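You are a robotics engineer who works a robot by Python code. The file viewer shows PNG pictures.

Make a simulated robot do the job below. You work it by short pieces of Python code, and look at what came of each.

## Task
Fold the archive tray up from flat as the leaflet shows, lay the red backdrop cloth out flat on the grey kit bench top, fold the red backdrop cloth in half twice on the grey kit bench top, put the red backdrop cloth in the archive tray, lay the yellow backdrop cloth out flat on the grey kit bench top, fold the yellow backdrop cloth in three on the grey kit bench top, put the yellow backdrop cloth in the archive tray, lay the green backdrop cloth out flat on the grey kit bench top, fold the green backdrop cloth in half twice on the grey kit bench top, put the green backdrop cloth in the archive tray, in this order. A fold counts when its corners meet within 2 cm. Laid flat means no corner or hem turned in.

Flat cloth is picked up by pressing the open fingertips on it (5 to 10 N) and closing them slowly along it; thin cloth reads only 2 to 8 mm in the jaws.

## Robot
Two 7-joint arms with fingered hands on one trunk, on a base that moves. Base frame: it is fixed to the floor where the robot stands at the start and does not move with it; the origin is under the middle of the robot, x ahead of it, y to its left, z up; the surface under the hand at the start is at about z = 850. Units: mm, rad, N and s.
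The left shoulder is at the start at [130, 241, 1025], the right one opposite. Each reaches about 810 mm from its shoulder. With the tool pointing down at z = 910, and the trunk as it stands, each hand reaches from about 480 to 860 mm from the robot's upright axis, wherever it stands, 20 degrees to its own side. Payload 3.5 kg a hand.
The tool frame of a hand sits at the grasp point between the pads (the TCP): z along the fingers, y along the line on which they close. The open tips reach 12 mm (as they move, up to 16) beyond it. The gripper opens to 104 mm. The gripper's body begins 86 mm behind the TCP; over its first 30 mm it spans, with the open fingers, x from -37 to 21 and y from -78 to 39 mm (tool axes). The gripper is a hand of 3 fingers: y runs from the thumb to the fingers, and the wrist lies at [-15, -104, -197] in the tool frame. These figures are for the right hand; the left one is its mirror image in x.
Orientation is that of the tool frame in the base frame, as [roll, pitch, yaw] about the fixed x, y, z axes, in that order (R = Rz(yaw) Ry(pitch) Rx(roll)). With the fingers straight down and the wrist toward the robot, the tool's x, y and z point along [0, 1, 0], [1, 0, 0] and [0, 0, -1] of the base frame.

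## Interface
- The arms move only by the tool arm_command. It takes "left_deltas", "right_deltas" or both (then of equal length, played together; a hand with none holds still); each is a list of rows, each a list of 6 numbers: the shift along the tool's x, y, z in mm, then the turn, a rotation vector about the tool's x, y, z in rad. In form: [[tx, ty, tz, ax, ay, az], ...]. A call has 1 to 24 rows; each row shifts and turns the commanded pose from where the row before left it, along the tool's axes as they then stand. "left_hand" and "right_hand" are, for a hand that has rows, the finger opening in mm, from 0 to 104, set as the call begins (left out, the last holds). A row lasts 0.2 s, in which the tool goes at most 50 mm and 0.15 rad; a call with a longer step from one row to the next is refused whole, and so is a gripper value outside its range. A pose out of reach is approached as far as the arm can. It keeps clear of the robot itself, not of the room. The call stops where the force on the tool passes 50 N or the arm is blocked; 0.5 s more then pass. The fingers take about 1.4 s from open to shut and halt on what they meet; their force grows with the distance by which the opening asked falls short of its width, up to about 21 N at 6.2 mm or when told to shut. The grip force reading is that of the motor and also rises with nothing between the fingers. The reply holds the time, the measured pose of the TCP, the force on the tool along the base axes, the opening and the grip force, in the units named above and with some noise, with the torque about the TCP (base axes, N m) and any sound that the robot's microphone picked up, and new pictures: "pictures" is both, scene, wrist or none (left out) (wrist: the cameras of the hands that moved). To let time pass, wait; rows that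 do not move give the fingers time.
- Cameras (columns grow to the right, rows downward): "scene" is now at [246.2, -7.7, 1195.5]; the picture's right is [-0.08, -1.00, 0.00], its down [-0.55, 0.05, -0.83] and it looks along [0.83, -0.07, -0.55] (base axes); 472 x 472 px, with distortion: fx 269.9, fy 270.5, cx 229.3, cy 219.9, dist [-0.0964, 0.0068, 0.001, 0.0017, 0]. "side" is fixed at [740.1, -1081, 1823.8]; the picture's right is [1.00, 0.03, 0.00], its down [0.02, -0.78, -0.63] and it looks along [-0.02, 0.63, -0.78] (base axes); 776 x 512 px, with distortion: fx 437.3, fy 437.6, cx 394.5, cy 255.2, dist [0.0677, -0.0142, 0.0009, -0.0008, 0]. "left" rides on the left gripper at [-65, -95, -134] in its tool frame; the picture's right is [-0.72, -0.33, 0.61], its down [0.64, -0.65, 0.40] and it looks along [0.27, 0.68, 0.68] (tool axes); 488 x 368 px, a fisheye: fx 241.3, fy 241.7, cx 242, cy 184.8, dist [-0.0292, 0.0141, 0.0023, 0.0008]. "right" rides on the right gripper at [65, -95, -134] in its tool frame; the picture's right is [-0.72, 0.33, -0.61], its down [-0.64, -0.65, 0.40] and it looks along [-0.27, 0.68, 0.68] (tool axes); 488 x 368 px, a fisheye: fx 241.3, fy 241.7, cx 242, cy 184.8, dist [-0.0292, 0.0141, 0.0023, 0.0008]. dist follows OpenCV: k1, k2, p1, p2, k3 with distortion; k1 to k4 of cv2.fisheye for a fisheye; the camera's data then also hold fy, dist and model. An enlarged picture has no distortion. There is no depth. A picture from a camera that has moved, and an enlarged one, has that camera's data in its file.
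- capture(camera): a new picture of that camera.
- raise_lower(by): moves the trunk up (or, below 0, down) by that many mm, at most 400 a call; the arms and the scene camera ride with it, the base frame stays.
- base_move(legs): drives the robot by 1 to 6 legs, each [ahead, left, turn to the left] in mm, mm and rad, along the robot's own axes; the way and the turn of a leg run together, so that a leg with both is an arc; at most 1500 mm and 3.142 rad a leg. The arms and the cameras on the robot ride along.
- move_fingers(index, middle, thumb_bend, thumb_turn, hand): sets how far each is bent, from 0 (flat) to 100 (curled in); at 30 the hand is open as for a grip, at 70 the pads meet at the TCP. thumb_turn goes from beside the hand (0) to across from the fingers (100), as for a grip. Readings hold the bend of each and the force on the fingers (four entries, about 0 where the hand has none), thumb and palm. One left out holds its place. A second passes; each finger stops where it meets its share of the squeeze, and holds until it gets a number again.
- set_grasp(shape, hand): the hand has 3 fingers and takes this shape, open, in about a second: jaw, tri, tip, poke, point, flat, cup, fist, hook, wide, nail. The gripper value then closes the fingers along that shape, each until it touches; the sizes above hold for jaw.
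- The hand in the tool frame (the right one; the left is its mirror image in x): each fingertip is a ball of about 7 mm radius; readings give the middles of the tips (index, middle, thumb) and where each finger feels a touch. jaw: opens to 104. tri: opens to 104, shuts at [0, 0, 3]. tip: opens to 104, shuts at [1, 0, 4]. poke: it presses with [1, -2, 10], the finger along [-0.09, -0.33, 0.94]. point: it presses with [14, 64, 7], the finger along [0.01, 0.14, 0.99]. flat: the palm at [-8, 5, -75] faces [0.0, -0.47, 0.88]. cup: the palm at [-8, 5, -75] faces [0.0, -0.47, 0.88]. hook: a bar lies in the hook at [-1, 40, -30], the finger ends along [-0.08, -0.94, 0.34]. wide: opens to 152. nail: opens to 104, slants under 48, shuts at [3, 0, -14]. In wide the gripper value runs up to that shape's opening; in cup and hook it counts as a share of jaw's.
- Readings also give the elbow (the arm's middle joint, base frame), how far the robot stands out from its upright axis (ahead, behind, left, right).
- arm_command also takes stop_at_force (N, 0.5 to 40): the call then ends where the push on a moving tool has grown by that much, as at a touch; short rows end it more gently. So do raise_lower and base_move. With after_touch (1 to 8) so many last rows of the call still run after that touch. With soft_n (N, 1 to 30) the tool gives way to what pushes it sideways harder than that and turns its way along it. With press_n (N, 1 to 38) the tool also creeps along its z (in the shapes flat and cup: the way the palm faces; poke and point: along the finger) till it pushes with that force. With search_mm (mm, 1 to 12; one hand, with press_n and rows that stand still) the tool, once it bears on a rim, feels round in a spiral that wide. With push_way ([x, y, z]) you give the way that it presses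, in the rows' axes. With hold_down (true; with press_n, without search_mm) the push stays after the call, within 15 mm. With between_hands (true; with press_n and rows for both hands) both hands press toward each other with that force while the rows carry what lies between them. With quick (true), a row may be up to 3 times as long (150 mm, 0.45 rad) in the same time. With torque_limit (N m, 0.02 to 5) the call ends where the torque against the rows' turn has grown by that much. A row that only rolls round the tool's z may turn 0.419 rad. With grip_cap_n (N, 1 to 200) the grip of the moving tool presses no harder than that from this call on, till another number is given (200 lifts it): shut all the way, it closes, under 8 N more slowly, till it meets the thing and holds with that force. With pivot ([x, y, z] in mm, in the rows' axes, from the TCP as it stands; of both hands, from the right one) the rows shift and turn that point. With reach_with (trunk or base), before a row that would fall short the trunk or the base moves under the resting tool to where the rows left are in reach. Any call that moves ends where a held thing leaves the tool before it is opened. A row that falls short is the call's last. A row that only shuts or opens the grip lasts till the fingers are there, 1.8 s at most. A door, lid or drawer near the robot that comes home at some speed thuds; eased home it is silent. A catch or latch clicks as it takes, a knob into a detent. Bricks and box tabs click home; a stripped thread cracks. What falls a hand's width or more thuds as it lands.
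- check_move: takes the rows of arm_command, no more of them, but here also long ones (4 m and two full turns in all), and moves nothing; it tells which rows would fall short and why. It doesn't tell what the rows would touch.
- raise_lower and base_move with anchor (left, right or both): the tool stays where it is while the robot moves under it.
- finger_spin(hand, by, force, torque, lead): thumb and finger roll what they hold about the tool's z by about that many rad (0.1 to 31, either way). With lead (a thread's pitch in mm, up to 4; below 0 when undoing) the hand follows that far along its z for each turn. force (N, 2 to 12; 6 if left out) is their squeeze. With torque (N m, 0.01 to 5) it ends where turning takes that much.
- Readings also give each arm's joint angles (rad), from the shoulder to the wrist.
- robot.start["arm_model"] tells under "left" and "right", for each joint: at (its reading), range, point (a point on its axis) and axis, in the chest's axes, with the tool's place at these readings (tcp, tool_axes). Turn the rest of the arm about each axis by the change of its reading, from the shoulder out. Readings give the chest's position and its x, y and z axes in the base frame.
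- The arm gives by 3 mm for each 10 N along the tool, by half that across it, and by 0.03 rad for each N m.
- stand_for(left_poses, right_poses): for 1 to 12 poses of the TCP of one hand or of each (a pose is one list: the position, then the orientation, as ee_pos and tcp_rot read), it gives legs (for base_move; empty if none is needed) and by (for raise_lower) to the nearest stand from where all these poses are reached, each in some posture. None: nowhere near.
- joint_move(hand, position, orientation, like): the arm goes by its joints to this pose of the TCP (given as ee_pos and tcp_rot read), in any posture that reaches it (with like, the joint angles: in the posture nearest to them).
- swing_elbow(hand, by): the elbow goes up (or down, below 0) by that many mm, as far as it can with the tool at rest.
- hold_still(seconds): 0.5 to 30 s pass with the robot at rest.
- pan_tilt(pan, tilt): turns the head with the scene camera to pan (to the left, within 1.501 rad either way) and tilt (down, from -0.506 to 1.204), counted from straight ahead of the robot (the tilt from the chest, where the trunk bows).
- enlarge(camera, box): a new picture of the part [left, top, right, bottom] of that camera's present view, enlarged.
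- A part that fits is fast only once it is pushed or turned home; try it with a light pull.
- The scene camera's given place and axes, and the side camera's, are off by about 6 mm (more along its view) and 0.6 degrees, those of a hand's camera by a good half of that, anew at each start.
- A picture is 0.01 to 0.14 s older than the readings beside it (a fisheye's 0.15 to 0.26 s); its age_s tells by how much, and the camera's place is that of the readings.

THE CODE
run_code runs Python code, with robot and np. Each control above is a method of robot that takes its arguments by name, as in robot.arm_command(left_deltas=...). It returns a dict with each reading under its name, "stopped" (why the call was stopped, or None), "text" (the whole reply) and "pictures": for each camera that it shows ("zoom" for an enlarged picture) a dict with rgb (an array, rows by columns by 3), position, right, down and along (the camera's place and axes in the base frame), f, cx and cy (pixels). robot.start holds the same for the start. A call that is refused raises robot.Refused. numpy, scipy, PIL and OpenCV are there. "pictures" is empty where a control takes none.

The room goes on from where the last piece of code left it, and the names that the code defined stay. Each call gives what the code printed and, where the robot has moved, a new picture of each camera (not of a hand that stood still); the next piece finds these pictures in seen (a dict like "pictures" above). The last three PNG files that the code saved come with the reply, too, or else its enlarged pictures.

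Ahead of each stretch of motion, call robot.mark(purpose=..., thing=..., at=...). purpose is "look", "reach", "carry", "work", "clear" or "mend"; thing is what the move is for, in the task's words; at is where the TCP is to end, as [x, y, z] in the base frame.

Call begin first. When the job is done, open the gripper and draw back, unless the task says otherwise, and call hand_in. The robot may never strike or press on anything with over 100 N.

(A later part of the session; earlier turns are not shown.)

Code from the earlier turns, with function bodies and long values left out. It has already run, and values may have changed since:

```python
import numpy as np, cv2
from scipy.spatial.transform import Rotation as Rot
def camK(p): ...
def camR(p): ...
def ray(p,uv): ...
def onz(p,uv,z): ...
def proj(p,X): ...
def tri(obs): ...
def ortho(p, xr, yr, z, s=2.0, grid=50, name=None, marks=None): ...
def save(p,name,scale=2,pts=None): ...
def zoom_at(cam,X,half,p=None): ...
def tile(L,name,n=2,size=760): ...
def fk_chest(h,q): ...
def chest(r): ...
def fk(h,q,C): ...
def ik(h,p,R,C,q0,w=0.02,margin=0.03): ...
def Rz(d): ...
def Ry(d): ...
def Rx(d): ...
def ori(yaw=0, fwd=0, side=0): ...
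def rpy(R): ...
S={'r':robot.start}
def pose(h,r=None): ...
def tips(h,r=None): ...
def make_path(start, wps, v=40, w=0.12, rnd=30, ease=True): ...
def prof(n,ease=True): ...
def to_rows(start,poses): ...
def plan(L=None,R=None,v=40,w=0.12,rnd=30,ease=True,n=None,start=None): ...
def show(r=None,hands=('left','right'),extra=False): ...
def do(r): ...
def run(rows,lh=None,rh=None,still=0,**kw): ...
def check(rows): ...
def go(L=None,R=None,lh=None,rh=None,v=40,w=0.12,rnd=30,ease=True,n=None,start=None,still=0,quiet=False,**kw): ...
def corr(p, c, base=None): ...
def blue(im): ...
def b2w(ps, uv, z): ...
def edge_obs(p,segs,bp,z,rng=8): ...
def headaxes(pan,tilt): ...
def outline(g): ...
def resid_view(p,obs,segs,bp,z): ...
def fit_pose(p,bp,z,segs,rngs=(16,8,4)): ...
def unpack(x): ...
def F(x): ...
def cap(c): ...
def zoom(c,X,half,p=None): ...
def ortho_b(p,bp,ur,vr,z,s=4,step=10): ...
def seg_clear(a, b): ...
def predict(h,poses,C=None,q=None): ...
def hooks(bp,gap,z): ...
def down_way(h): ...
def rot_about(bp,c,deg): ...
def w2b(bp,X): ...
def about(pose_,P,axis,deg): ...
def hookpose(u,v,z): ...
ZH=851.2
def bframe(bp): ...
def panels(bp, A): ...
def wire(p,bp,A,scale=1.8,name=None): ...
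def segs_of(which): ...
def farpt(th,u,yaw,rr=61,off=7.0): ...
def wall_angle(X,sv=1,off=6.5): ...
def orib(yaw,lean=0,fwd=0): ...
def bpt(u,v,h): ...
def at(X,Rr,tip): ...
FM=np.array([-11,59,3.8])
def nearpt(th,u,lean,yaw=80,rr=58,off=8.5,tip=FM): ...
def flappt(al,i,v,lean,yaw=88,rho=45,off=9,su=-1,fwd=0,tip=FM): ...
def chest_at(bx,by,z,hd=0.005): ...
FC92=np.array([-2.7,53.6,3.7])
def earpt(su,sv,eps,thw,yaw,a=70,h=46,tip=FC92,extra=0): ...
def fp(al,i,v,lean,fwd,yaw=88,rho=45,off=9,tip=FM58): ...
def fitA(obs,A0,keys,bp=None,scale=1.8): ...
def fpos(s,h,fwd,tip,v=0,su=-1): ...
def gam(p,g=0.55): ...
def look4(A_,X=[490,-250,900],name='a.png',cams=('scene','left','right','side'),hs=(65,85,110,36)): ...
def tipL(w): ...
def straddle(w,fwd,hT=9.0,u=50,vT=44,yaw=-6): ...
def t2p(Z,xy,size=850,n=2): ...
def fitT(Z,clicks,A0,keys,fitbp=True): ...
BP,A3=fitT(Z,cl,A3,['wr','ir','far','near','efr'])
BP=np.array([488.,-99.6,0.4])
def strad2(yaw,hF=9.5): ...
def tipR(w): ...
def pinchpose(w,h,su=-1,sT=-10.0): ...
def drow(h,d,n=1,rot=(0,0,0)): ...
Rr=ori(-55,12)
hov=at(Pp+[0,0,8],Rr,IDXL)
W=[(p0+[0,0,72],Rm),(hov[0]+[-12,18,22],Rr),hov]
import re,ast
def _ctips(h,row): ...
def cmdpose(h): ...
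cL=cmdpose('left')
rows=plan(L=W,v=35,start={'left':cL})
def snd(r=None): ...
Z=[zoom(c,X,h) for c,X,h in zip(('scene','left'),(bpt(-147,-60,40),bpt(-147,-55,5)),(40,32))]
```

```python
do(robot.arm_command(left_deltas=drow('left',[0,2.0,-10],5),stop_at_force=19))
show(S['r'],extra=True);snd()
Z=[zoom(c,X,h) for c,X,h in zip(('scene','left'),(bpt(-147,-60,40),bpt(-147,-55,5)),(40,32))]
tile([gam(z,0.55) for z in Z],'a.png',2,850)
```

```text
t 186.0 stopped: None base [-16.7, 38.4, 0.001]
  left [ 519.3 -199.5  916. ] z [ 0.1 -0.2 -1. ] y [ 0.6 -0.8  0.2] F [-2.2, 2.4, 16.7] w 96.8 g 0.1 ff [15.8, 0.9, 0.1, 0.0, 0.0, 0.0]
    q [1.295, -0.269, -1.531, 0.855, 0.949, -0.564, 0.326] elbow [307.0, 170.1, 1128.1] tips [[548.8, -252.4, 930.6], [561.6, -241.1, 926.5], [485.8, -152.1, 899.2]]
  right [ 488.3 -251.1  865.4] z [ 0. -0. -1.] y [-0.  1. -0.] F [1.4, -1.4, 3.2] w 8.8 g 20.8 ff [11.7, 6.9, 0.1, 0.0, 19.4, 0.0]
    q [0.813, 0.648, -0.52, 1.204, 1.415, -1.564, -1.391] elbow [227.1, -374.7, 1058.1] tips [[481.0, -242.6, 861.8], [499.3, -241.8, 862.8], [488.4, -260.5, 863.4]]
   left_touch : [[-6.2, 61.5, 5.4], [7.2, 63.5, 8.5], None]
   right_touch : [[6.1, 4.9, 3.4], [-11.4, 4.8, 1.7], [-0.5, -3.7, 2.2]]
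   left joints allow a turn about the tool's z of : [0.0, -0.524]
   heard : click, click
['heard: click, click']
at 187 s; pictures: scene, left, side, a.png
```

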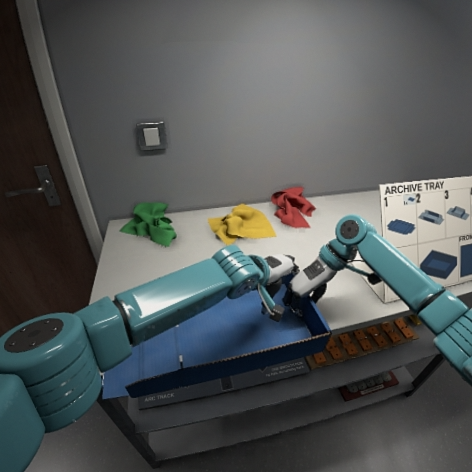

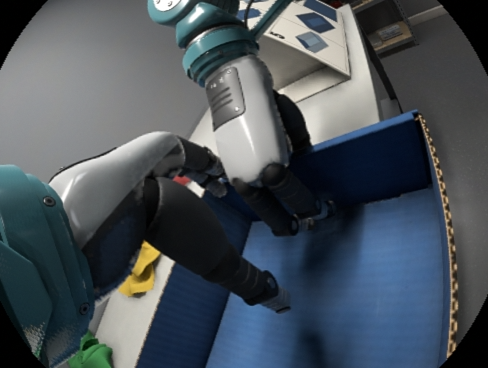

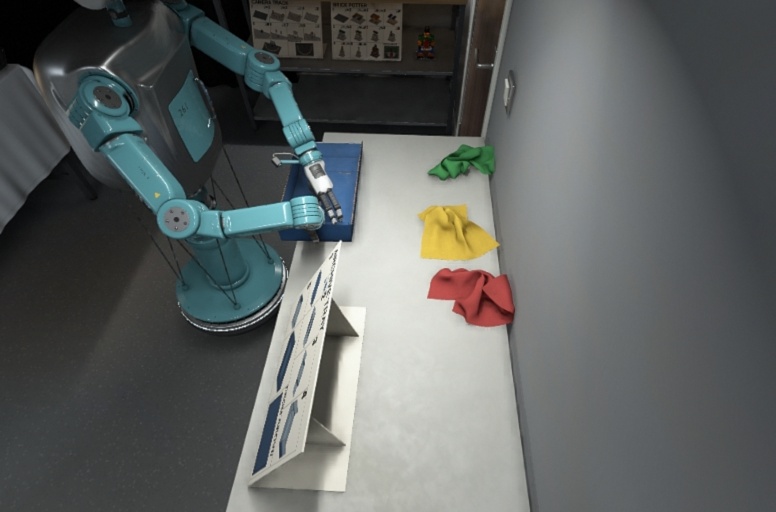

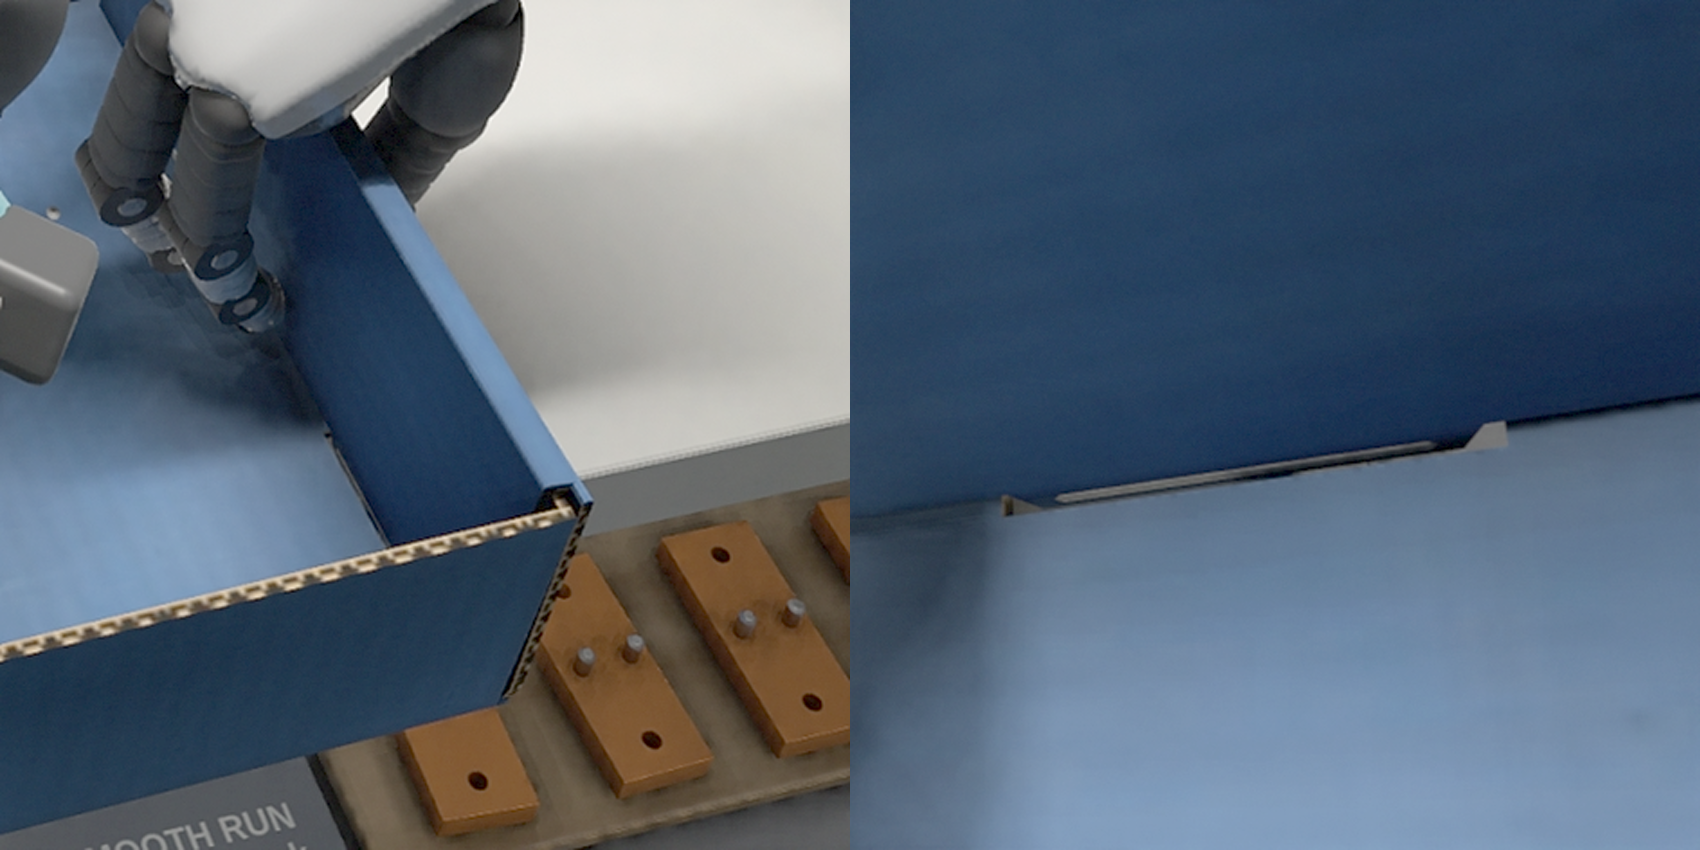

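```python
print(FC92,FM)
import types
G_=dict(globals())
print([k for k,v in G_.items() if not k.startswith('_') and not isinstance(v,(types.FunctionType,types.ModuleType))])
for k,v in G_.items():
    if isinstance(v,list) and len(v) and isinstance(v[0],tuple) and len(v[0]) in (4,5,6,7) and all(isinstance(x,(int,float)) for x in v[0]): print(k,v)
import glob,os
print(sorted(os.listdir('.')))
```

```text
[-2.7 53.6  3.7] [-11.   59.    3.8]
['robot', 'seen', 'k', 'v', 'r', 'helpers', 'Rot', 'P0', 'zs0', 'zs0L', 'zs0R', 'zd0', 'P1', 'zl', 'zr', 'z1', 'z2', 'z3', 'im', 'ps', 'za', 'zb', 'zc', 'zd', 'ze', 'zf', 'kin', 'AM', 'R0', 'S', 'LOG', 'C', 'h', 'pts', 'z', 'uv', 's', 'pd', 'cl', 'ZS', 'ZD', 'n', 'pl', 'pr', 'views', 'calib', 'CORR', 'bases', 'basecam', 'i', 'g', 'bp', 'zt', 'init', 'ims', 'c', 'p', 'a', 'b', 'OB', 'b_', 'obs', 'names', 'sig', 'free', 'x', 'it', 'z_', 'gg', 'cs', 'bc', 'G', 'BP', 'ZT', 'zz', 'zs', 'zy', 'zyd', 'rows', 'R', 'bp1', 't', 'd', 'ft', 'Rl', 'tgt', 'pR', 'RR', 'pL', 'RL', 'ZB', 'TL', 'TR', 'OL', 'OR_', 'l', 'rr', 'l2', 'r2', 'mid', 'fin', 'zt_', 'zl_', 'zr_', 'seq', 'bp2', 'bp3', 'RLs', 'TH', 'th', 'pl_', 'edgeP', 'edgeA', 'HK', 'RH', 'RLh', 'ph', 'box', 'ZH', 'A', 'st', 'FM', 'FI', 'FC', 'THR', 'seq2', 'far_ear', 'S_', 'Cn', 'q', 'FC92', 'e0', 'FM92', 'FM58', 'A1', 'A2', 'a2', 'P', 'FM46', 'cmd', 'A3', 'Z', 's0', 'R2', 'l1', 'pr_', 'Rr', 'O', 'eu', 'ev', 'ez', 'FML', 'F52', 'w', 'p0', 'IDXL', 'Pp', 'hov', 'Rm', 'W', 'm', 'cL']
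['.link', '.mark', '.new', '.shown', 'a.png', 'b.png', 'box.py', 'c.png', 'calib.py', 'helpers.py', 'kin.py', 'now.json', 'pics', 'printed.txt']
at 187 s; pictures: none, as the robot has not moved
```

```python
A3.update(far=87,near=87,wr=90,ir=180)
Z=[zoom('scene',bpt(180,0,20),85),zoom('side',bpt(150,0,30),45)]
tile([wire(gam(z,0.7),BP,A3) for z in Z],'a.png',2,850)
FC92L=FC92*[-1,1,1]
def earL(sv,eps,yaw,**k): return earpt(1,sv,eps,87,yaw,tip=FC92L,**k)
far=[earL(1,0,-20,extra=9,h=95),earL(1,0,-20,extra=7)]+[earL(1,e,y) for e,y in ((20,-30),(45,-45),(70,-60),(95,-72),(120,-80),(140,-85),(159,-87))]
near=[earL(-1,0,-70,extra=9,h=95),earL(-1,0,-70,extra=7)]+[earL(-1,e,y) for e,y in ((20,-72),(45,-75),(70,-79),(95,-82),(120,-85),(140,-87),(159,-87))]
for p_,R_ in far+near: print(w2b(BP,p_+R_@FC92L).round(),w2b(BP,p_+R_@tipL(92)[0]).round(),round((p_+R_@FC92L)[2]-ZH))
q=predict('left',far+near)
```

```text
[[220. 130.]] [[300.  69.]] 95
[[220. 128.]] [[300.  67.]] 46
[[222.  97.]] [[311.  52.]] 46
[[211.  67.]] [[309.  46.]] 46
[[185.  43.]] [[285.  48.]] 46
[[156.  33.]] [[253.  59.]] 46
[[129.  35.]] [[221.  74.]] 46
[[108.  46.]] [[196.  93.]] 46
[[91. 63.]] [[178. 113.]] 46
[[ 220. -131.]] [[ 318. -109.]] 95
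[[ 220. -129.]] [[ 318. -107.]] 46
[[222. -97.]] [[319. -72.]] 46
[[211. -67.]] [[307. -36.]] 46
[[188. -44.]] [[281.  -7.]] 46
[[156. -33.]] [[247.   9.]] 46
[[123. -39.]] [[212.   8.]] 46
[[104. -50.]] [[191.   0.]] 46
[[ 90. -66.]] [[177. -15.]] 46
left [585.  157.5 967.5] err 0.0 0.0 q [1.5, 0.27, -1.36, 0.92, 1.43, -1.31, -0.32] elbow [ 335.5  333.3 1187. ] wrist [ 577.2  192.4 1188.3] leaflet 635
left [583.  157.5 918.5] err 0.0 0.0 q [1.42, 0.25, -1.38, 0.88, 1.4, -1.22, -0.35] elbow [ 331.8  328.1 1163.3] wrist [ 575.2  192.4 1139.3] leaflet 637
left [559.7 163.9 918.5] err 0.0 0.0 q [1.41, 0.34, -1.38, 1.04, 1.43, -1.25, -0.46] elbow [ 325.3  353.5 1159.3] wrist [ 558.1  199.6 1139.3] leaflet 641
left [541.2 157.5 918.5] err 0.0 0.0 q [1.4, 0.35, -1.38, 1.11, 1.48, -1.29, -0.68] elbow [ 323.6  357.5 1156.9] wrist [ 548.8  192.5 1139.3] leaflet 634
left [530.4 132.6 918.5] err 0.0 0.0 q [1.4, 0.29, -1.38, 1.08, 1.52, -1.34, -0.9] elbow [ 328.1  338.  1156.2] wrist [ 546.9  164.4 1139.3] leaflet 608
left [530.8 102.7 918.5] err 0.0 0.0 q [1.41, 0.17, -1.39, 0.95, 1.55, -1.39, -1.12] elbow [ 333.8  302.6 1158.5] wrist [ 553.5  130.4 1139.3] leaflet 579
left [539.8  73.6 918.5] err 0.0 0.0 q [1.43, 0.01, -1.38, 0.72, 1.57, -1.42, -1.33] elbow [ 335.3  253.8 1165.3] wrist [ 566.1   97.9 1139.3] leaflet 550
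left [554.2  50.8 918.5] err 1.9 0.011 q [1.48, -0.26, -1.37, 0.21, 1.59, -1.44, -1.65] elbow [ 320.9  174.  1183.8] wrist [ 578.5   74.1 1139.8] leaflet 529
left [572.9  33.4 918.5] err 12.9 0.071 q [1.49, -0.29, -1.37, 0.2, 1.59, -1.39, -1.68] elbow [ 318.7  167.6 1185.5] wrist [ 575.3   64.7 1142.2] leaflet 516
left [364.4 166.  967.5] err 0.1 0.0 q [1.35, 0.69, -1.34, 2.02, 1.51, -1.43, -0.54] elbow [ 279.2  451.2 1159.3] wrist [ 386.3  194.4 1188.3] leaflet 655
left [366.4 166.  918.5] err 0.0 0.0 q [1.27, 0.69, -1.39, 1.97, 1.41, -1.35, -0.59] elbow [ 272.8  449.3 1137.4] wrist [ 388.2  194.4 1139.3] leaflet 650
left [399.8 167.7 918.5] err 0.0 0.0 q [1.29, 0.64, -1.38, 1.82, 1.46, -1.37, -0.72] elbow [ 282.1  437.3 1139.9] wrist [ 422.5  195.3 1139.3] leaflet 648
left [432.6 156.8 918.5] err 0.0 0.0 q [1.32, 0.55, -1.38, 1.65, 1.49, -1.39, -0.86] elbow [ 297.   412.9 1141.6] wrist [ 456.7  183.2 1139.3] leaflet 634
left [459.  132.5 918.5] err 0.0 0.0 q [1.34, 0.42, -1.38, 1.47, 1.51, -1.41, -0.98] elbow [ 313.1  377.9 1143.5] wrist [ 484.9  157.1 1139.3] leaflet 608
left [472.9  99.7 918.5] err 0.0 0.0 q [1.36, 0.3, -1.39, 1.32, 1.52, -1.42, -1.05] elbow [ 324.5  340.7 1145.6] wrist [ 500.1  123.  1139.3] leaflet 575
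left [469.9  65.5 918.5] err 0.0 0.0 q [1.37, 0.19, -1.4, 1.25, 1.52, -1.43, -1.07] elbow [ 329.7  310.5 1146.3] wrist [ 498.2   87.3 1139.3] leaflet 541
left [460.3  45.7 918.5] err 0.0 0.0 q [1.37, 0.15, -1.41, 1.24, 1.51, -1.43, -1.06] elbow [ 330.6  296.8 1145.7] wrist [ 489.4   66.5 1139.3] leaflet 521
left [444.8  31.4 918.5] err 0.0 0.0 q [1.36, 0.13, -1.42, 1.29, 1.5, -1.42, -1.0] elbow [ 330.2  292.3 1143.4] wrist [ 473.9   52.2 1139.3] leaflet 508
at 187 s; pictures: a.png
```

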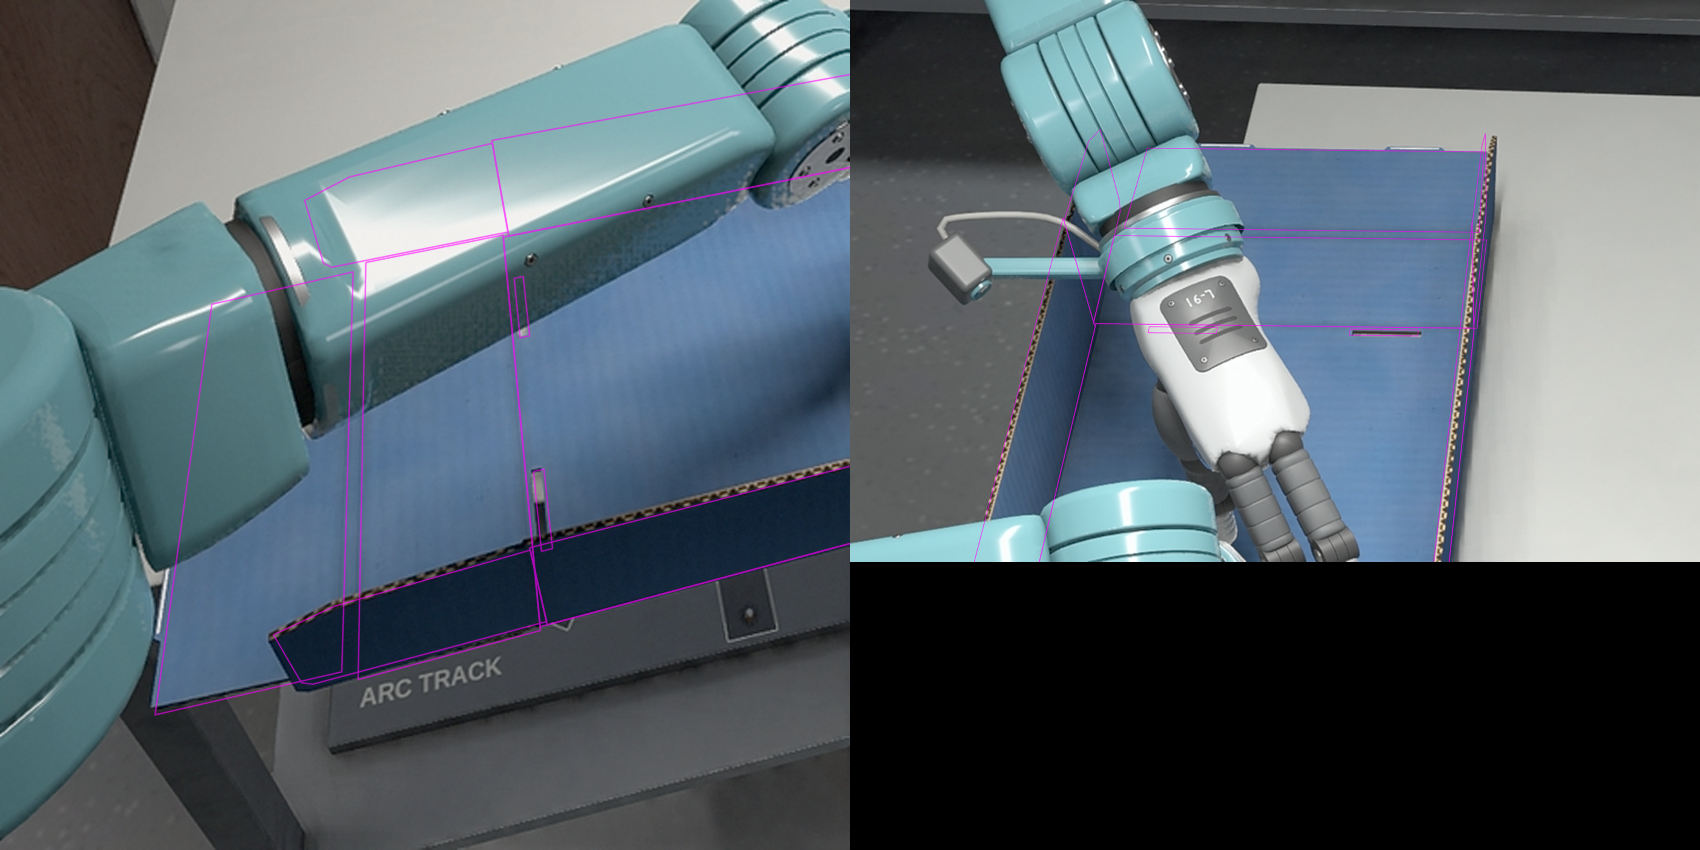

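```python
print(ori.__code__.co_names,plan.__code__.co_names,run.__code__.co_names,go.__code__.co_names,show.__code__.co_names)
R0=np.array([[0,1,0],[1,0,0],[0,0,-1.]])
print(ori(-55,12).round(2),Rr.round(2))
far=[earL(1,0,-20,extra=9,h=95),earL(1,0,-20,extra=7)]+[earL(1,e,y) for e,y in ((20,-30),(45,-45),(70,-60),(95,-72),(120,-80),(140,-85),(159,-87))]
near=[earL(-1,0,-70,extra=9,h=95),earL(-1,0,-70,extra=7)]+[earL(-1,e,y) for e,y in ((20,-72),(45,-75),(70,-79),(95,-82),(120,-85),(140,-87),(159,-87))]
for p_,R_ in far+near: print(w2b(BP,p_+R_@FC92L).round(),w2b(BP,p_+R_@tipL(92)[0]).round(),round((p_+R_@FC92L)[2]-ZH))
q=predict('left',far+near)
```

```text
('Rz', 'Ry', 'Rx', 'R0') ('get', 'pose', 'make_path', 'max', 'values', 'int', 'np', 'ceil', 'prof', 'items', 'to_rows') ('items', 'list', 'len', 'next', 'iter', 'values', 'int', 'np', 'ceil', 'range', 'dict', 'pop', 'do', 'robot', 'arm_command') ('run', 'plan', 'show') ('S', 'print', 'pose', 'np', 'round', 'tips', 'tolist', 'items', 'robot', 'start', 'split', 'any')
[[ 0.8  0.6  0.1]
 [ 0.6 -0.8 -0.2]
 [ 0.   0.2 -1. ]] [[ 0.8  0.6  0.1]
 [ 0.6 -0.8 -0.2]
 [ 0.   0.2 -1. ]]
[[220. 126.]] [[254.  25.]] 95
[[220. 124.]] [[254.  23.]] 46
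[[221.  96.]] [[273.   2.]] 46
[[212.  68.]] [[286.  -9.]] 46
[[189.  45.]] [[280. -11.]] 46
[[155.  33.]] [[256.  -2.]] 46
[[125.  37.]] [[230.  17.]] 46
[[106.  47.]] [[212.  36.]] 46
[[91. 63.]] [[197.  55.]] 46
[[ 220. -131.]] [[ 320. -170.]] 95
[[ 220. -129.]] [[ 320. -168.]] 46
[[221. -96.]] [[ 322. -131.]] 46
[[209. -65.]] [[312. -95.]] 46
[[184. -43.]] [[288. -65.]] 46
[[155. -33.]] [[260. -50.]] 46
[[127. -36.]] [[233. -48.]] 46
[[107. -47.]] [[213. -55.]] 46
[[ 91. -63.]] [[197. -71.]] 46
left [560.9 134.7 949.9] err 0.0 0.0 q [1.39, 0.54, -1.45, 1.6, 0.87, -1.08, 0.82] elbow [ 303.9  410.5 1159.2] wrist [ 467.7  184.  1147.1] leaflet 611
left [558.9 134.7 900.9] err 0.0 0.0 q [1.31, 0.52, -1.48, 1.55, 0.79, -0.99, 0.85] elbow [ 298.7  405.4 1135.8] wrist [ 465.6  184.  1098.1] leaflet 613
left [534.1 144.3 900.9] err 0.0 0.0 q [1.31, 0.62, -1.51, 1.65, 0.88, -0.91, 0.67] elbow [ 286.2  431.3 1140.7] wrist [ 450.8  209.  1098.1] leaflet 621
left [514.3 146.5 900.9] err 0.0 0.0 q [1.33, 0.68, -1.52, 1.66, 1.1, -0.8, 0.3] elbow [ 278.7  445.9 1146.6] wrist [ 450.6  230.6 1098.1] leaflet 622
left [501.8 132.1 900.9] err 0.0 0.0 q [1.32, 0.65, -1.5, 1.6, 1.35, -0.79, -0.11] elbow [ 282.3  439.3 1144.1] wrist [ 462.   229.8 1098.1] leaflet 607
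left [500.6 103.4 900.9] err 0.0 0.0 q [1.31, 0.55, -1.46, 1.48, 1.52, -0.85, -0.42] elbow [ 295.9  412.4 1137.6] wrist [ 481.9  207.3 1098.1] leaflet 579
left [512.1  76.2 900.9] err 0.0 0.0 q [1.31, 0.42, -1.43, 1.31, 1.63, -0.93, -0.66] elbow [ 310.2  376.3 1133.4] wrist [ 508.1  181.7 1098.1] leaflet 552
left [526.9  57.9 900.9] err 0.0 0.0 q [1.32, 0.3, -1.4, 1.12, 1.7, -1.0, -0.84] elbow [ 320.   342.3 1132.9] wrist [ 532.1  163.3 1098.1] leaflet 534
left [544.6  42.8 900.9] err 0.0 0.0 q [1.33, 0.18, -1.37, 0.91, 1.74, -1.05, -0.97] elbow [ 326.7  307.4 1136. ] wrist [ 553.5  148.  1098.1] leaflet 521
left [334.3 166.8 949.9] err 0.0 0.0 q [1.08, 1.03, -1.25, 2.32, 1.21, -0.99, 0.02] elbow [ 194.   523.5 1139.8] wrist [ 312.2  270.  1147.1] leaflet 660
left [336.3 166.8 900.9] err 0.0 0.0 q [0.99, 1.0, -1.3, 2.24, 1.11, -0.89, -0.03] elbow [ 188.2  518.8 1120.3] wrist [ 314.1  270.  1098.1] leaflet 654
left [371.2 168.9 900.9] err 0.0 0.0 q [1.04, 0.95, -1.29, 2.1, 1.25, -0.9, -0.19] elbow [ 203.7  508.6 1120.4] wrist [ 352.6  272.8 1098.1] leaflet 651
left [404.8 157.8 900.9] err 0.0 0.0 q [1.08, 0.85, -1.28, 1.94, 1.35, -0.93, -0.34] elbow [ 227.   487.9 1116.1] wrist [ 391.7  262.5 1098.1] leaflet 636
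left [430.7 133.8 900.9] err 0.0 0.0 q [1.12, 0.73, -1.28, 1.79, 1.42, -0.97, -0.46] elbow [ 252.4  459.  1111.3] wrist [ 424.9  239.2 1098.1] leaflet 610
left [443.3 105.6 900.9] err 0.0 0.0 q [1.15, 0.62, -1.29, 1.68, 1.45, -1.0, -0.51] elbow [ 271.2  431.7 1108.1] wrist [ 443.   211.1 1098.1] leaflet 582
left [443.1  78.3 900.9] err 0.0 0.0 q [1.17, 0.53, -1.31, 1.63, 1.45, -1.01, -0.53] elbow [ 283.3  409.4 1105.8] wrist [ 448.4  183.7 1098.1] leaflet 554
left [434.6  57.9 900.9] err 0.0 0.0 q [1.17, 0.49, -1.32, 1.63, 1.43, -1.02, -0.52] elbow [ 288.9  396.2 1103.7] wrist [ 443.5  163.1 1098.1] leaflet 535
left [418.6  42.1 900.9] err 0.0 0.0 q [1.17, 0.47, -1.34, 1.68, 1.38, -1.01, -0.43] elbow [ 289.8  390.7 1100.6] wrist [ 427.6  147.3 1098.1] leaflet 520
at 187 s; pictures: none, as the robot has not moved
```

```python
Z6=[0.]*6
def sync(**k):
    # k: hand=(rows,delay)
    n=max(len(r_)+d_ for r_,d_ in k.values())
    return {h:[Z6]*d_+[list(x) for x in r_]+[Z6]*(n-len(r_)-d_) for h,(r_,d_) in k.items()}
cL=cmdpose('left');cR=cmdpose('right')
pl0=pose('left')
WL=[(pl0[0]+[-3,8,42],pl0[1]),(np.array([545,-20,965.]),orib(-35,0,5)),far[0],far[1]]
holdR=(bpt(-48,5,1.5+11+2.5),orib(60,0,1.3))
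pr0=pose('right')
WR=[(np.r_[pr0[0][:2],952],orib(88)),(np.r_[holdR[0][:2]+[0,-12],952],orib(65,0,1)),holdR]
a_=plan(L=WL,v=42,start={'left':cL})['left'];b_=plan(R=WR,v=38,rnd=25,start={'right':cR})['right']
print(len(a_),len(b_))
rows=sync(left=(a_,0),right=(b_,3))
print(check(rows))
robot.mark(purpose='reach',thing='archive tray',at=far[1][0].round().tolist())
run(rows,lh=92,rh=104)
show(S['r'],extra=True)
do(robot.arm_command(right_deltas=[Z6]*3,press_n=18,hold_down=True,push_way=down_way('right')))
show(S['r'],extra=True)
```

```text
12 10
every row is in reach
left fingertips at the last pose, as now bent (base frame): [[615.0, 108.0, 899.0], [618.0, 125.0, 897.0], [503.0, 154.0, 899.0]]
right fingertips at the last pose, as now bent (base frame): [[491.0, -139.0, 863.0], [508.0, -147.0, 864.0], [489.0, -158.0, 864.0]]
t 190.2 stopped: None base [-16.7, 38.4, 0.001]
  left [559.2 134.3 901.7] z [-0. -0. -1.] y [ 0.9 -0.3 -0. ] F [0.2, -0.1, 0.5] w 93.9 g 0.0 ff [0.0, 0.0, 0.1, 0.1, 0.0, 0.0]
    q [1.325, 0.527, -1.506, 1.552, 0.796, -0.981, 0.857] elbow [300.4, 406.2, 1141.7] tips [[607.7, 110.4, 897.6], [613.9, 125.8, 897.6], [508.6, 152.5, 898.7]]
  right [ 492.5 -150.6  866.4] z [ 0.  0. -1.] y [0.5 0.9 0. ] F [-0.2, 0.3, 0.2] w 101.8 g 0.1 ff [0.0, 0.1, 0.0, 0.0, 0.0, 0.0]
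    q [0.63, 0.595, -0.531, 1.606, 1.129, -1.223, -0.613] elbow [194.0, -359.6, 1024.2] tips [[515.5, -97.1, 864.1], [531.5, -105.0, 864.3], [463.0, -201.5, 862.7]]
   left joints allow a turn about the tool's z of : [1.396, -1.92]
   right joints allow a turn about the tool's z of : [2.618, -2.443]
t 191.2 stopped: None base [-16.8, 38.4, 0.001]
  left [558.6 134.7 902.4] z [-0. -0. -1.] y [ 0.9 -0.3 -0. ] F [0.2, -0.6, 0.1] w 93.9 g 0.0 ff [0.1, 0.0, 0.0, 0.0, 0.0, 0.0]
    q [1.323, 0.527, -1.506, 1.55, 0.796, -0.979, 0.857] elbow [300.4, 406.2, 1141.7] tips [[607.1, 110.8, 898.3], [613.3, 126.2, 898.3], [508.0, 152.9, 899.4]]
  right [ 495.5 -148.9  862.1] z [ 0.  0. -1.] y [0.5 0.9 0. ] F [-2.5, -1.8, 16.7] w 100.5 g 0.1 ff [0.0, 10.5, 0.0, 0.0, 7.5, 0.0]
    q [0.621, 0.588, -0.531, 1.59, 1.127, -1.199, -0.634] elbow [193.1, -361.0, 1019.9] tips [[518.5, -95.4, 860.5], [533.9, -103.6, 860.2], [465.5, -202.2, 859.0]]
   left_mean force : [0.08, -0.19, -0.17]
   right_mean force : [-1.26, -1.11, 10.02]
   right_still pressing with : 18
   right_touch : [None, [-7.2, 60.3, 10.4], [-0.2, -60.5, 6.6]]
   right joints allow a turn about the tool's z of : [2.793, -2.269]
at 191 s; pictures: scene, right, left, side
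```

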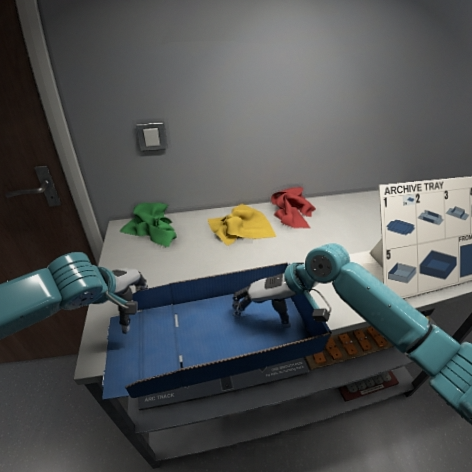

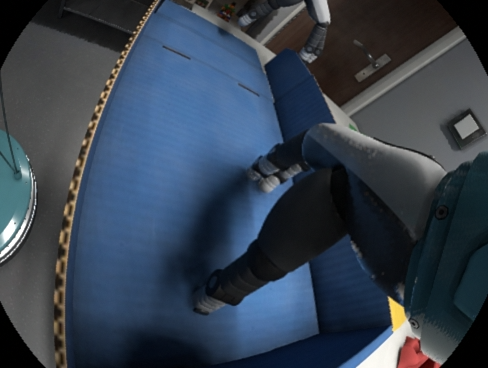

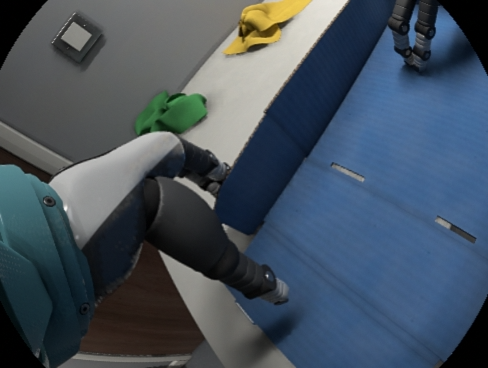

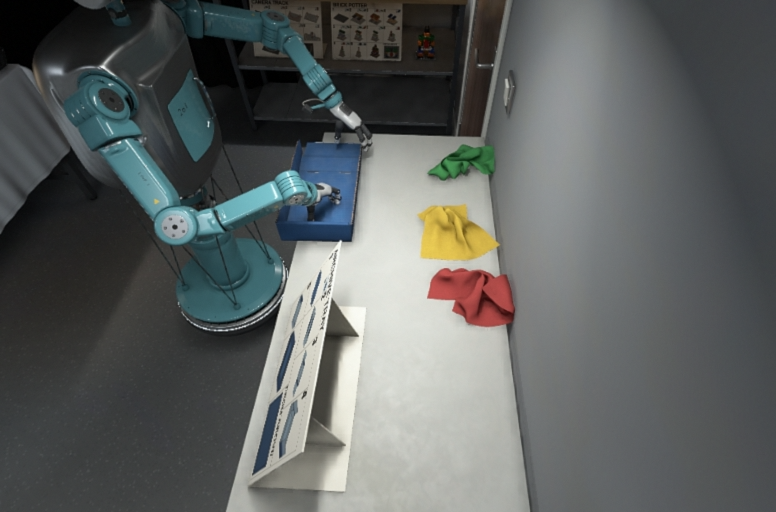

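```python
robot.mark(purpose='work',thing='archive tray',at=far[-1][0].round().tolist())
go(L=far[2:],v=26,w=0.13,rnd=10)
back=[earL(1,130,-83,extra=2),earL(1,100,-78,extra=3,h=52),earL(1,72,-74,extra=4,h=80),(at(bpt(205,-60,103),orib(-71),FC92L)),near[0],near[1]]
robot.mark(purpose='reach',thing='archive tray',at=near[1][0].round().tolist())
go(L=back,v=38,rnd=18)
A3.update(efl=78,enl=0)
Z=[zoom('scene',bpt(160,0,20),85),zoom('right',bpt(160,0,30),85)]
tile([wire(gam(z,0.7),BP,A3) for z in Z],'a.png',2,850)
```

```text
t 194.9 stopped: None base [-16.7, 38.4, 0.001]
  left [545.8  42.8 899.4] z [ 0. -0. -1.] y [ 0.1 -1.   0. ] F [-0.9, -0.3, -0.1] w 94.4 g 0.1 ff [0.0, 0.5, 0.1, 0.1, 0.0, 0.0]
   left_touch : [None, [17.8, 64.7, -11.7], None]
   right_still pressing with : 18
   right_touch : [None, [-8.8, 62.8, 10.6], [3.1, -66.4, 5.9]]
   left joints allow a turn about the tool's z of : [0.349, -2.793]
t 198.8 stopped: None base [-16.7, 38.4, 0.001]
  left [335.8 163.8 899.6] z [-0. -0. -1.] y [ 0.3 -0.9  0. ] F [-0.7, 0.4, -0.3] w 93.3 g 0.1 ff [0.0, 0.0, 0.0, 0.1, 0.0, 0.1]
   right_still pressing with : 18
   right_touch : [None, [-8.2, 61.8, 12.7], [2.8, -65.6, 6.8]]
   left joints allow a turn about the tool's z of : [3.491, -1.571]
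at 201 s; pictures: scene, right, left, side, a.png
```

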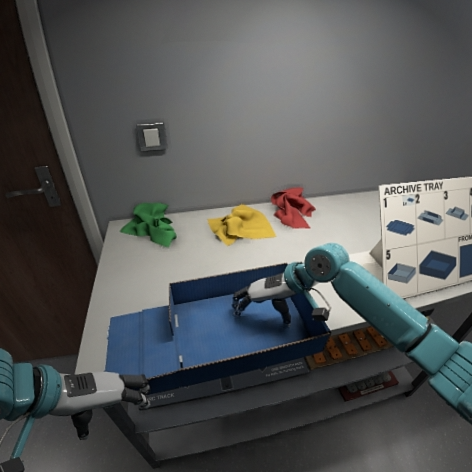

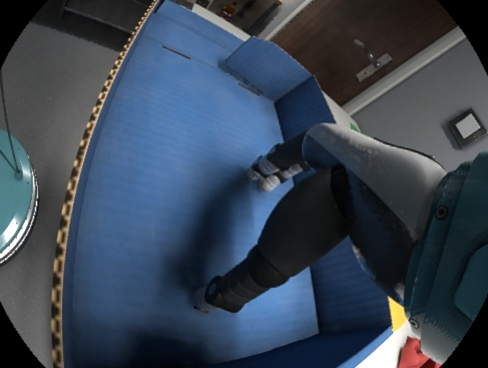

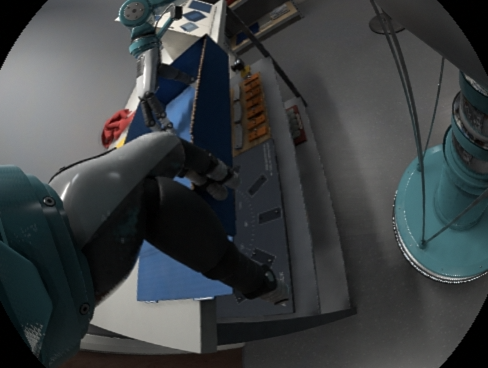

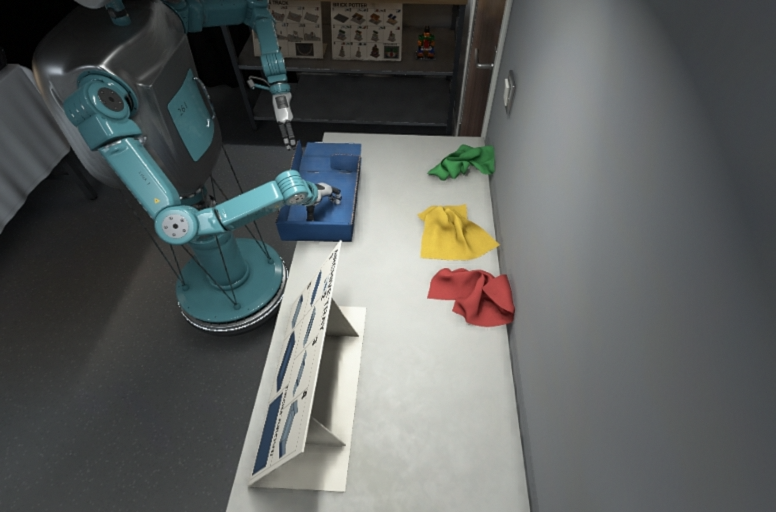

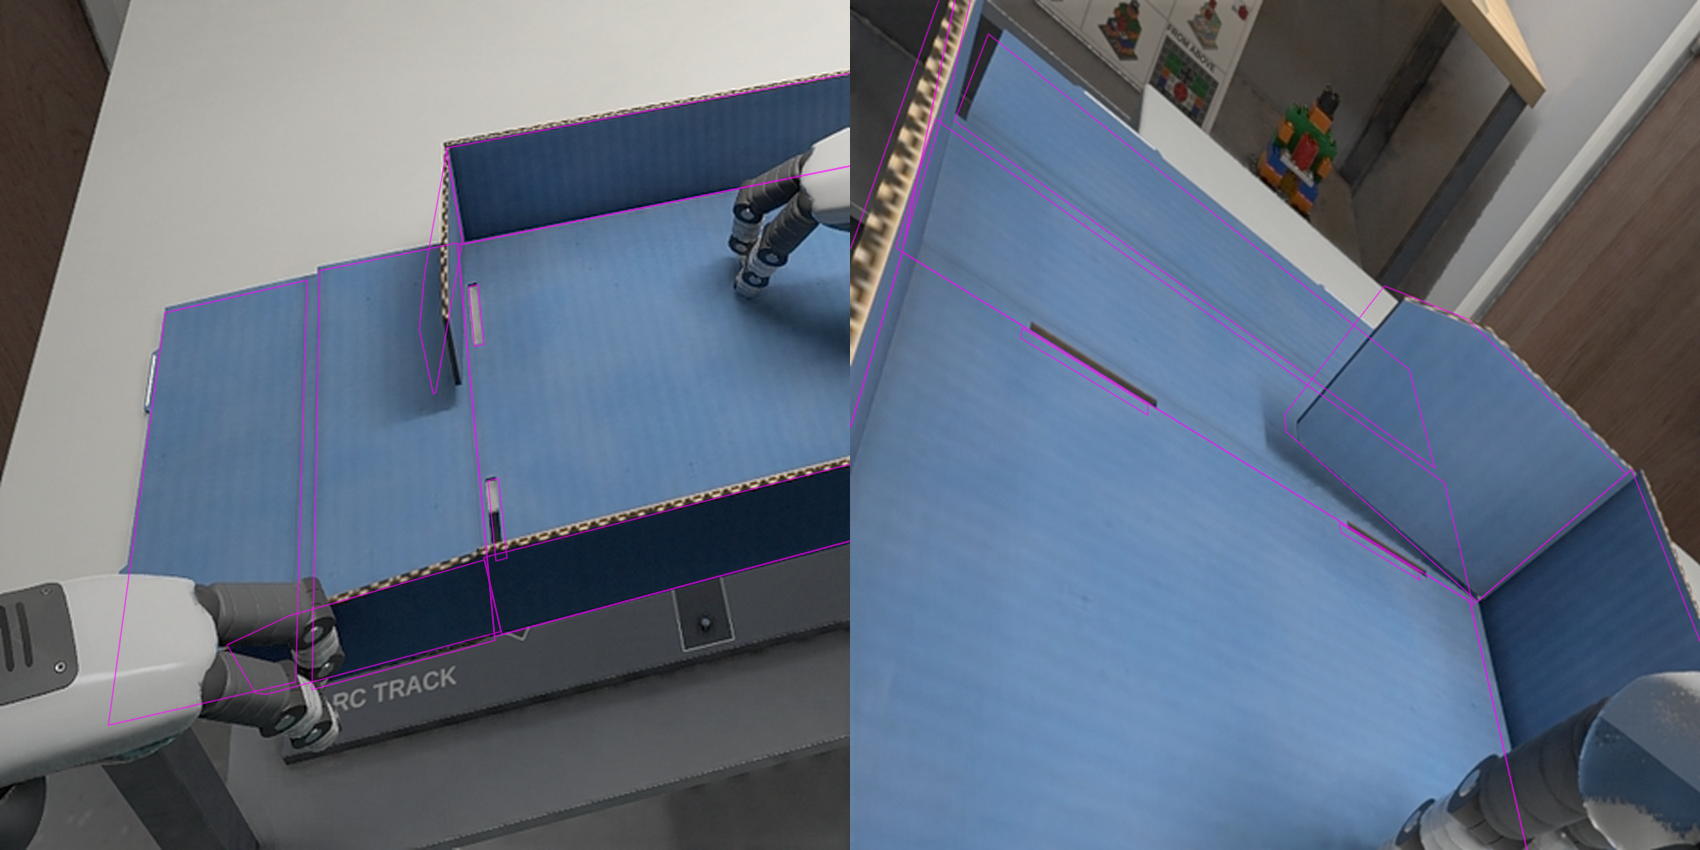

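```python
FM58L=np.array([11,36.3,3.8])
def flapL(al,i,v,lean,fwd,rho=45,off=9): return flappt(al,i,v,lean,yaw=-88,rho=rho,off=off,su=1,fwd=fwd,tip=FM58L)
back=[earL(-1,130,-86,extra=2),earL(-1,100,-84,extra=3),earL(-1,70,-82,extra=5),at(bpt(245,-92,48),orib(-85,25),FM58L),flapL(0,0,-132,48,0,off=-5),flapL(0,0,-122,55,0,off=27),flapL(0,0,-82,55,0,off=25)]
lift=[flapL(0,0,-80,55,0),flapL(10,7,-80,55,4),flapL(20,15,-80,54,10),flapL(35,28,-80,46,18),flapL(50,44,-64,32,20,rho=47),flapL(65,60,-38,17,20,rho=50),flapL(78,76,-14,6,21,rho=50),flapL(90,92,0,0,23,rho=44)]
q=predict('left',back+lift)
for p_,R_ in lift: print(w2b(BP,p_+R_@FM58L).round(),round((p_+R_@FM58L)[2]-ZH),w2b(BP,p_+R_@tipL(58)[0]).round(),round((p_+R_@tipL(58)[0])[2]-ZH))
robot.mark(purpose='work',thing='archive tray',at=near[-1][0].round().tolist())
go(L=near[2:],v=26,w=0.13,rnd=10)
rows=plan(L=back,v=36,w=0.14,rnd=15)
print(len(rows['left']),check(rows))
```

```text
left [441.   69.3 900.9] err 0.0 0.0 q [1.3, 0.53, -1.5, 1.62, 1.55, -0.89, -0.52] elbow [ 297.3  407.3 1135.8] wrist [ 448.   174.6 1098.1] leaflet 546
left [445.9 103.1 900.9] err 0.0 0.0 q [1.29, 0.62, -1.49, 1.65, 1.58, -0.88, -0.56] elbow [ 284.8  431.3 1138.6] wrist [ 449.3  208.6 1098.1] leaflet 579
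left [431.5 139.5 900.9] err 0.0 0.0 q [1.27, 0.75, -1.48, 1.76, 1.57, -0.86, -0.55] elbow [ 262.9  463.9 1142.9] wrist [ 431.3  245.  1098.1] leaflet 616
left [379.6 177.9 896.7] err 0.0 0.0 q [0.97, 1.06, -1.39, 2.25, 0.82, -0.68, -0.32] elbow [ 175.5  527.9 1126.8] wrist [ 301.1  282.7 1078. ] leaflet 659
left [342.8 211.3 849.6] err 0.0 0.0 q [0.2, 1.14, -1.01, 2.28, -0.15, -0.41, -0.15] elbow [  70.4  541.6 1087. ] wrist [203.3 315.2 990.2] leaflet 695
left [353.7 211.4 816.3] err 0.0 0.0 q [-0.02, 0.98, -0.82, 2.11, -0.4, -0.25, -0.15] elbow [  37.1  516.8 1047.2] wrist [198.  315.2 938.9] leaflet 695
left [393.7 211.6 818.3] err 0.0 0.0 q [0.18, 0.97, -0.94, 2.03, -0.28, -0.25, -0.17] elbow [  73.   514.8 1047.4] wrist [238.  315.5 940.9] leaflet 690
left [395.7 211.7 834.3] err 0.0 0.0 q [0.22, 1.01, -0.96, 2.08, -0.23, -0.29, -0.17] elbow [  78.8  521.2 1056.9] wrist [240.  315.5 956.9] leaflet 689
left [397.7 211.2 860.7] err 0.0 0.0 q [0.3, 1.09, -1.0, 2.13, -0.16, -0.22, -0.16] elbow [  88.   534.6 1079.5] wrist [248.1 328.6 978.4] leaflet 689
left [400.7 203.7 886.4] err 0.0 0.0 q [0.48, 1.16, -1.13, 2.14, -0.06, -0.11, -0.15] elbow [ 105.2  544.8 1104.9] wrist [263.4 340.3 998.2] leaflet 682
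left [403.  179.  920.2] err 0.0 0.0 q [1.09, 1.19, -1.66, 2.14, 0.09, 0.01, 0.03] elbow [ 154.8  547.9 1155.1] wrist [ 296.7  339.  1034.8] leaflet 659
left [416.6 140.9 947.2] err 0.0 0.0 q [1.66, 1.0, -2.13, 2.09, 0.3, 0.04, 0.31] elbow [ 224.7  518.9 1216.4] wrist [ 344.1  306.4 1079. ] leaflet 621
left [439.5  95.3 958.4] err 0.0 0.0 q [1.9, 0.68, -2.33, 1.9, 0.46, 0.19, 0.64] elbow [ 285.9  453.7 1269.5] wrist [ 403.5  261.1 1104.2] leaflet 574
left [461.7  57.5 948.3] err 0.0 0.0 q [1.89, 0.45, -2.39, 1.64, 0.52, 0.4, 0.87] elbow [ 319.1  392.3 1275. ] wrist [ 454.4  226.1 1095.1] leaflet 534
left [474.8  36.8 926. ] err 0.0 0.0 q [1.8, 0.33, -2.41, 1.42, 0.54, 0.54, 0.97] elbow [ 332.9  359.5 1250.2] wrist [ 482.7  210.5 1066.7] leaflet 512
[[278. -80.]] -9 [[350. -88.]] -19
[[277. -80.]] 19 [[349. -84.]] 6
[[270. -80.]] 47 [[341. -78.]] 29
[[246. -80.]] 83 [[315. -74.]] 59
[[208. -64.]] 110 [[276. -62.]] 83
[[162. -38.]] 119 [[230. -43.]] 93
[[124. -14.]] 108 [[192. -24.]] 82
[[104.  -0.]] 85 [[171. -13.]] 58
t 205.0 stopped: None base [-16.7, 38.4, 0.001]
  left [419.8  44.8 905.1] z [-0.  0. -1.] y [ 0.1 -1.  -0. ] F [0.8, 0.1, -0.2] w 93.5 g 0.1 ff [0.6, 0.0, 0.1, 0.1, 0.0, 0.0]
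   left_touch : [[-13.9, 53.7, -12.6], None, None]
   right_still pressing with : 18
   right_touch : [None, [-9.1, 62.3, 11.1], [2.9, -66.3, 7.0]]
   left joints allow a turn about the tool's z of : [2.618, -3.142]
13 every row is in reach
left fingertips at the last pose, as now bent (base frame): [[394.0, 158.0, 810.0], [405.0, 159.0, 824.0], [395.0, 265.0, 812.0]]
at 206 s; pictures: scene, left, side
```

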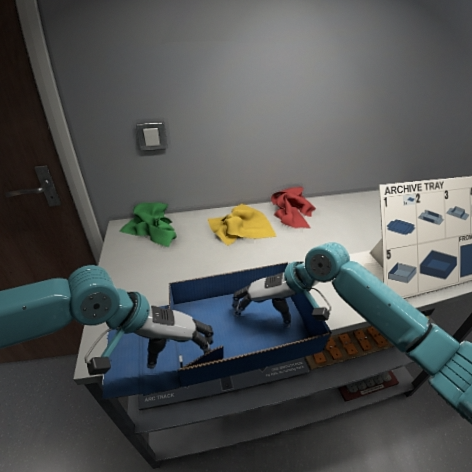

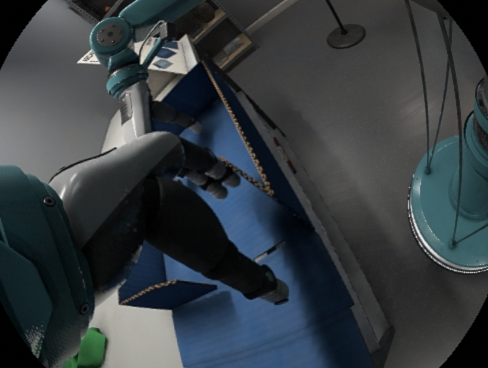

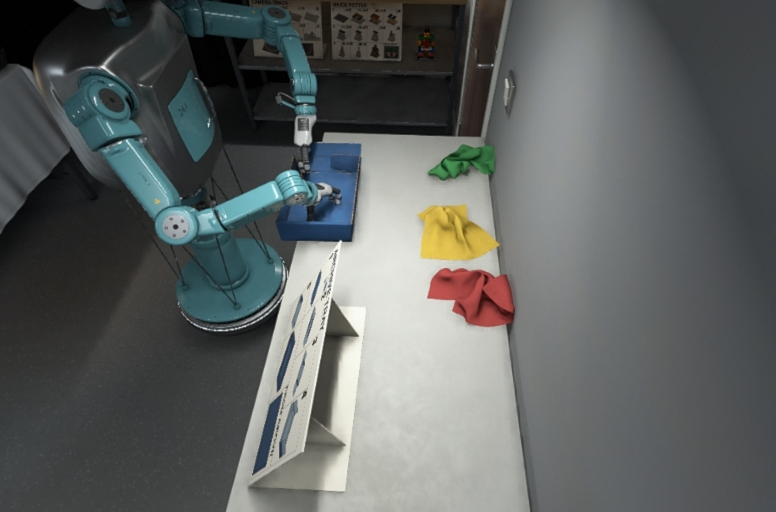

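```python
robot.mark(purpose='reach',thing='archive tray',at=back[-1][0].round().tolist())
run(rows);show(S['r'],extra=True)
A3.update(efl=84,enl=84)
Z=[zoom('scene',bpt(200,-20,20),95),zoom('right',bpt(160,0,30),85)]
tile([wire(gam(z,0.7),BP,A3) for z in Z],'a.png',2,850)
rows=plan(L=lift,v=24,w=0.12,rnd=12);print(len(rows['left']),check(rows))
```

```text
t 209.9 stopped: None base [-16.8, 38.4, 0.001]
  left [396.2 211.7 816.8] z [ 0.8  0.  -0.6] y [ 0. -1.  0.] F [0.0, 0.4, 0.3] w 92.7 g 0.0 ff [0.0, 0.1, 0.1, 0.1, 0.0, 0.0]
    q [0.447, 1.044, -1.269, 2.026, -0.709, -0.326, 0.368] elbow [109.7, 525.2, 1068.5] tips [[397.5, 157.8, 810.8], [407.5, 160.0, 824.7], [397.3, 265.5, 813.7]]
  right [ 494.5 -148.5  862.5] z [ 0.  0. -1.] y [0.5 0.9 0. ] F [-1.5, -0.7, 18.2] w 92.9 g 0.0 ff [0.0, 8.7, 0.1, 0.0, 8.8, 0.0]
    q [0.63, 0.586, -0.531, 1.588, 1.129, -1.21, -0.627] elbow [195.1, -359.9, 1016.4] tips [[517.5, -95.0, 860.6], [533.0, -102.5, 860.3], [464.5, -200.2, 859.8]]
   right_still pressing with : 18
   right_touch : [None, [-9.2, 62.0, 10.5], [2.4, -65.9, 6.3]]
   left joints allow a turn about the tool's z of : [3.316, -0.349]
14 every row is in reach
left fingertips at the last pose, as now bent (base frame): [[468.0, -14.0, 942.0], [485.0, -13.0, 942.0], [470.0, 85.0, 901.0]]
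at 214 s; pictures: scene, left, side, a.png
```

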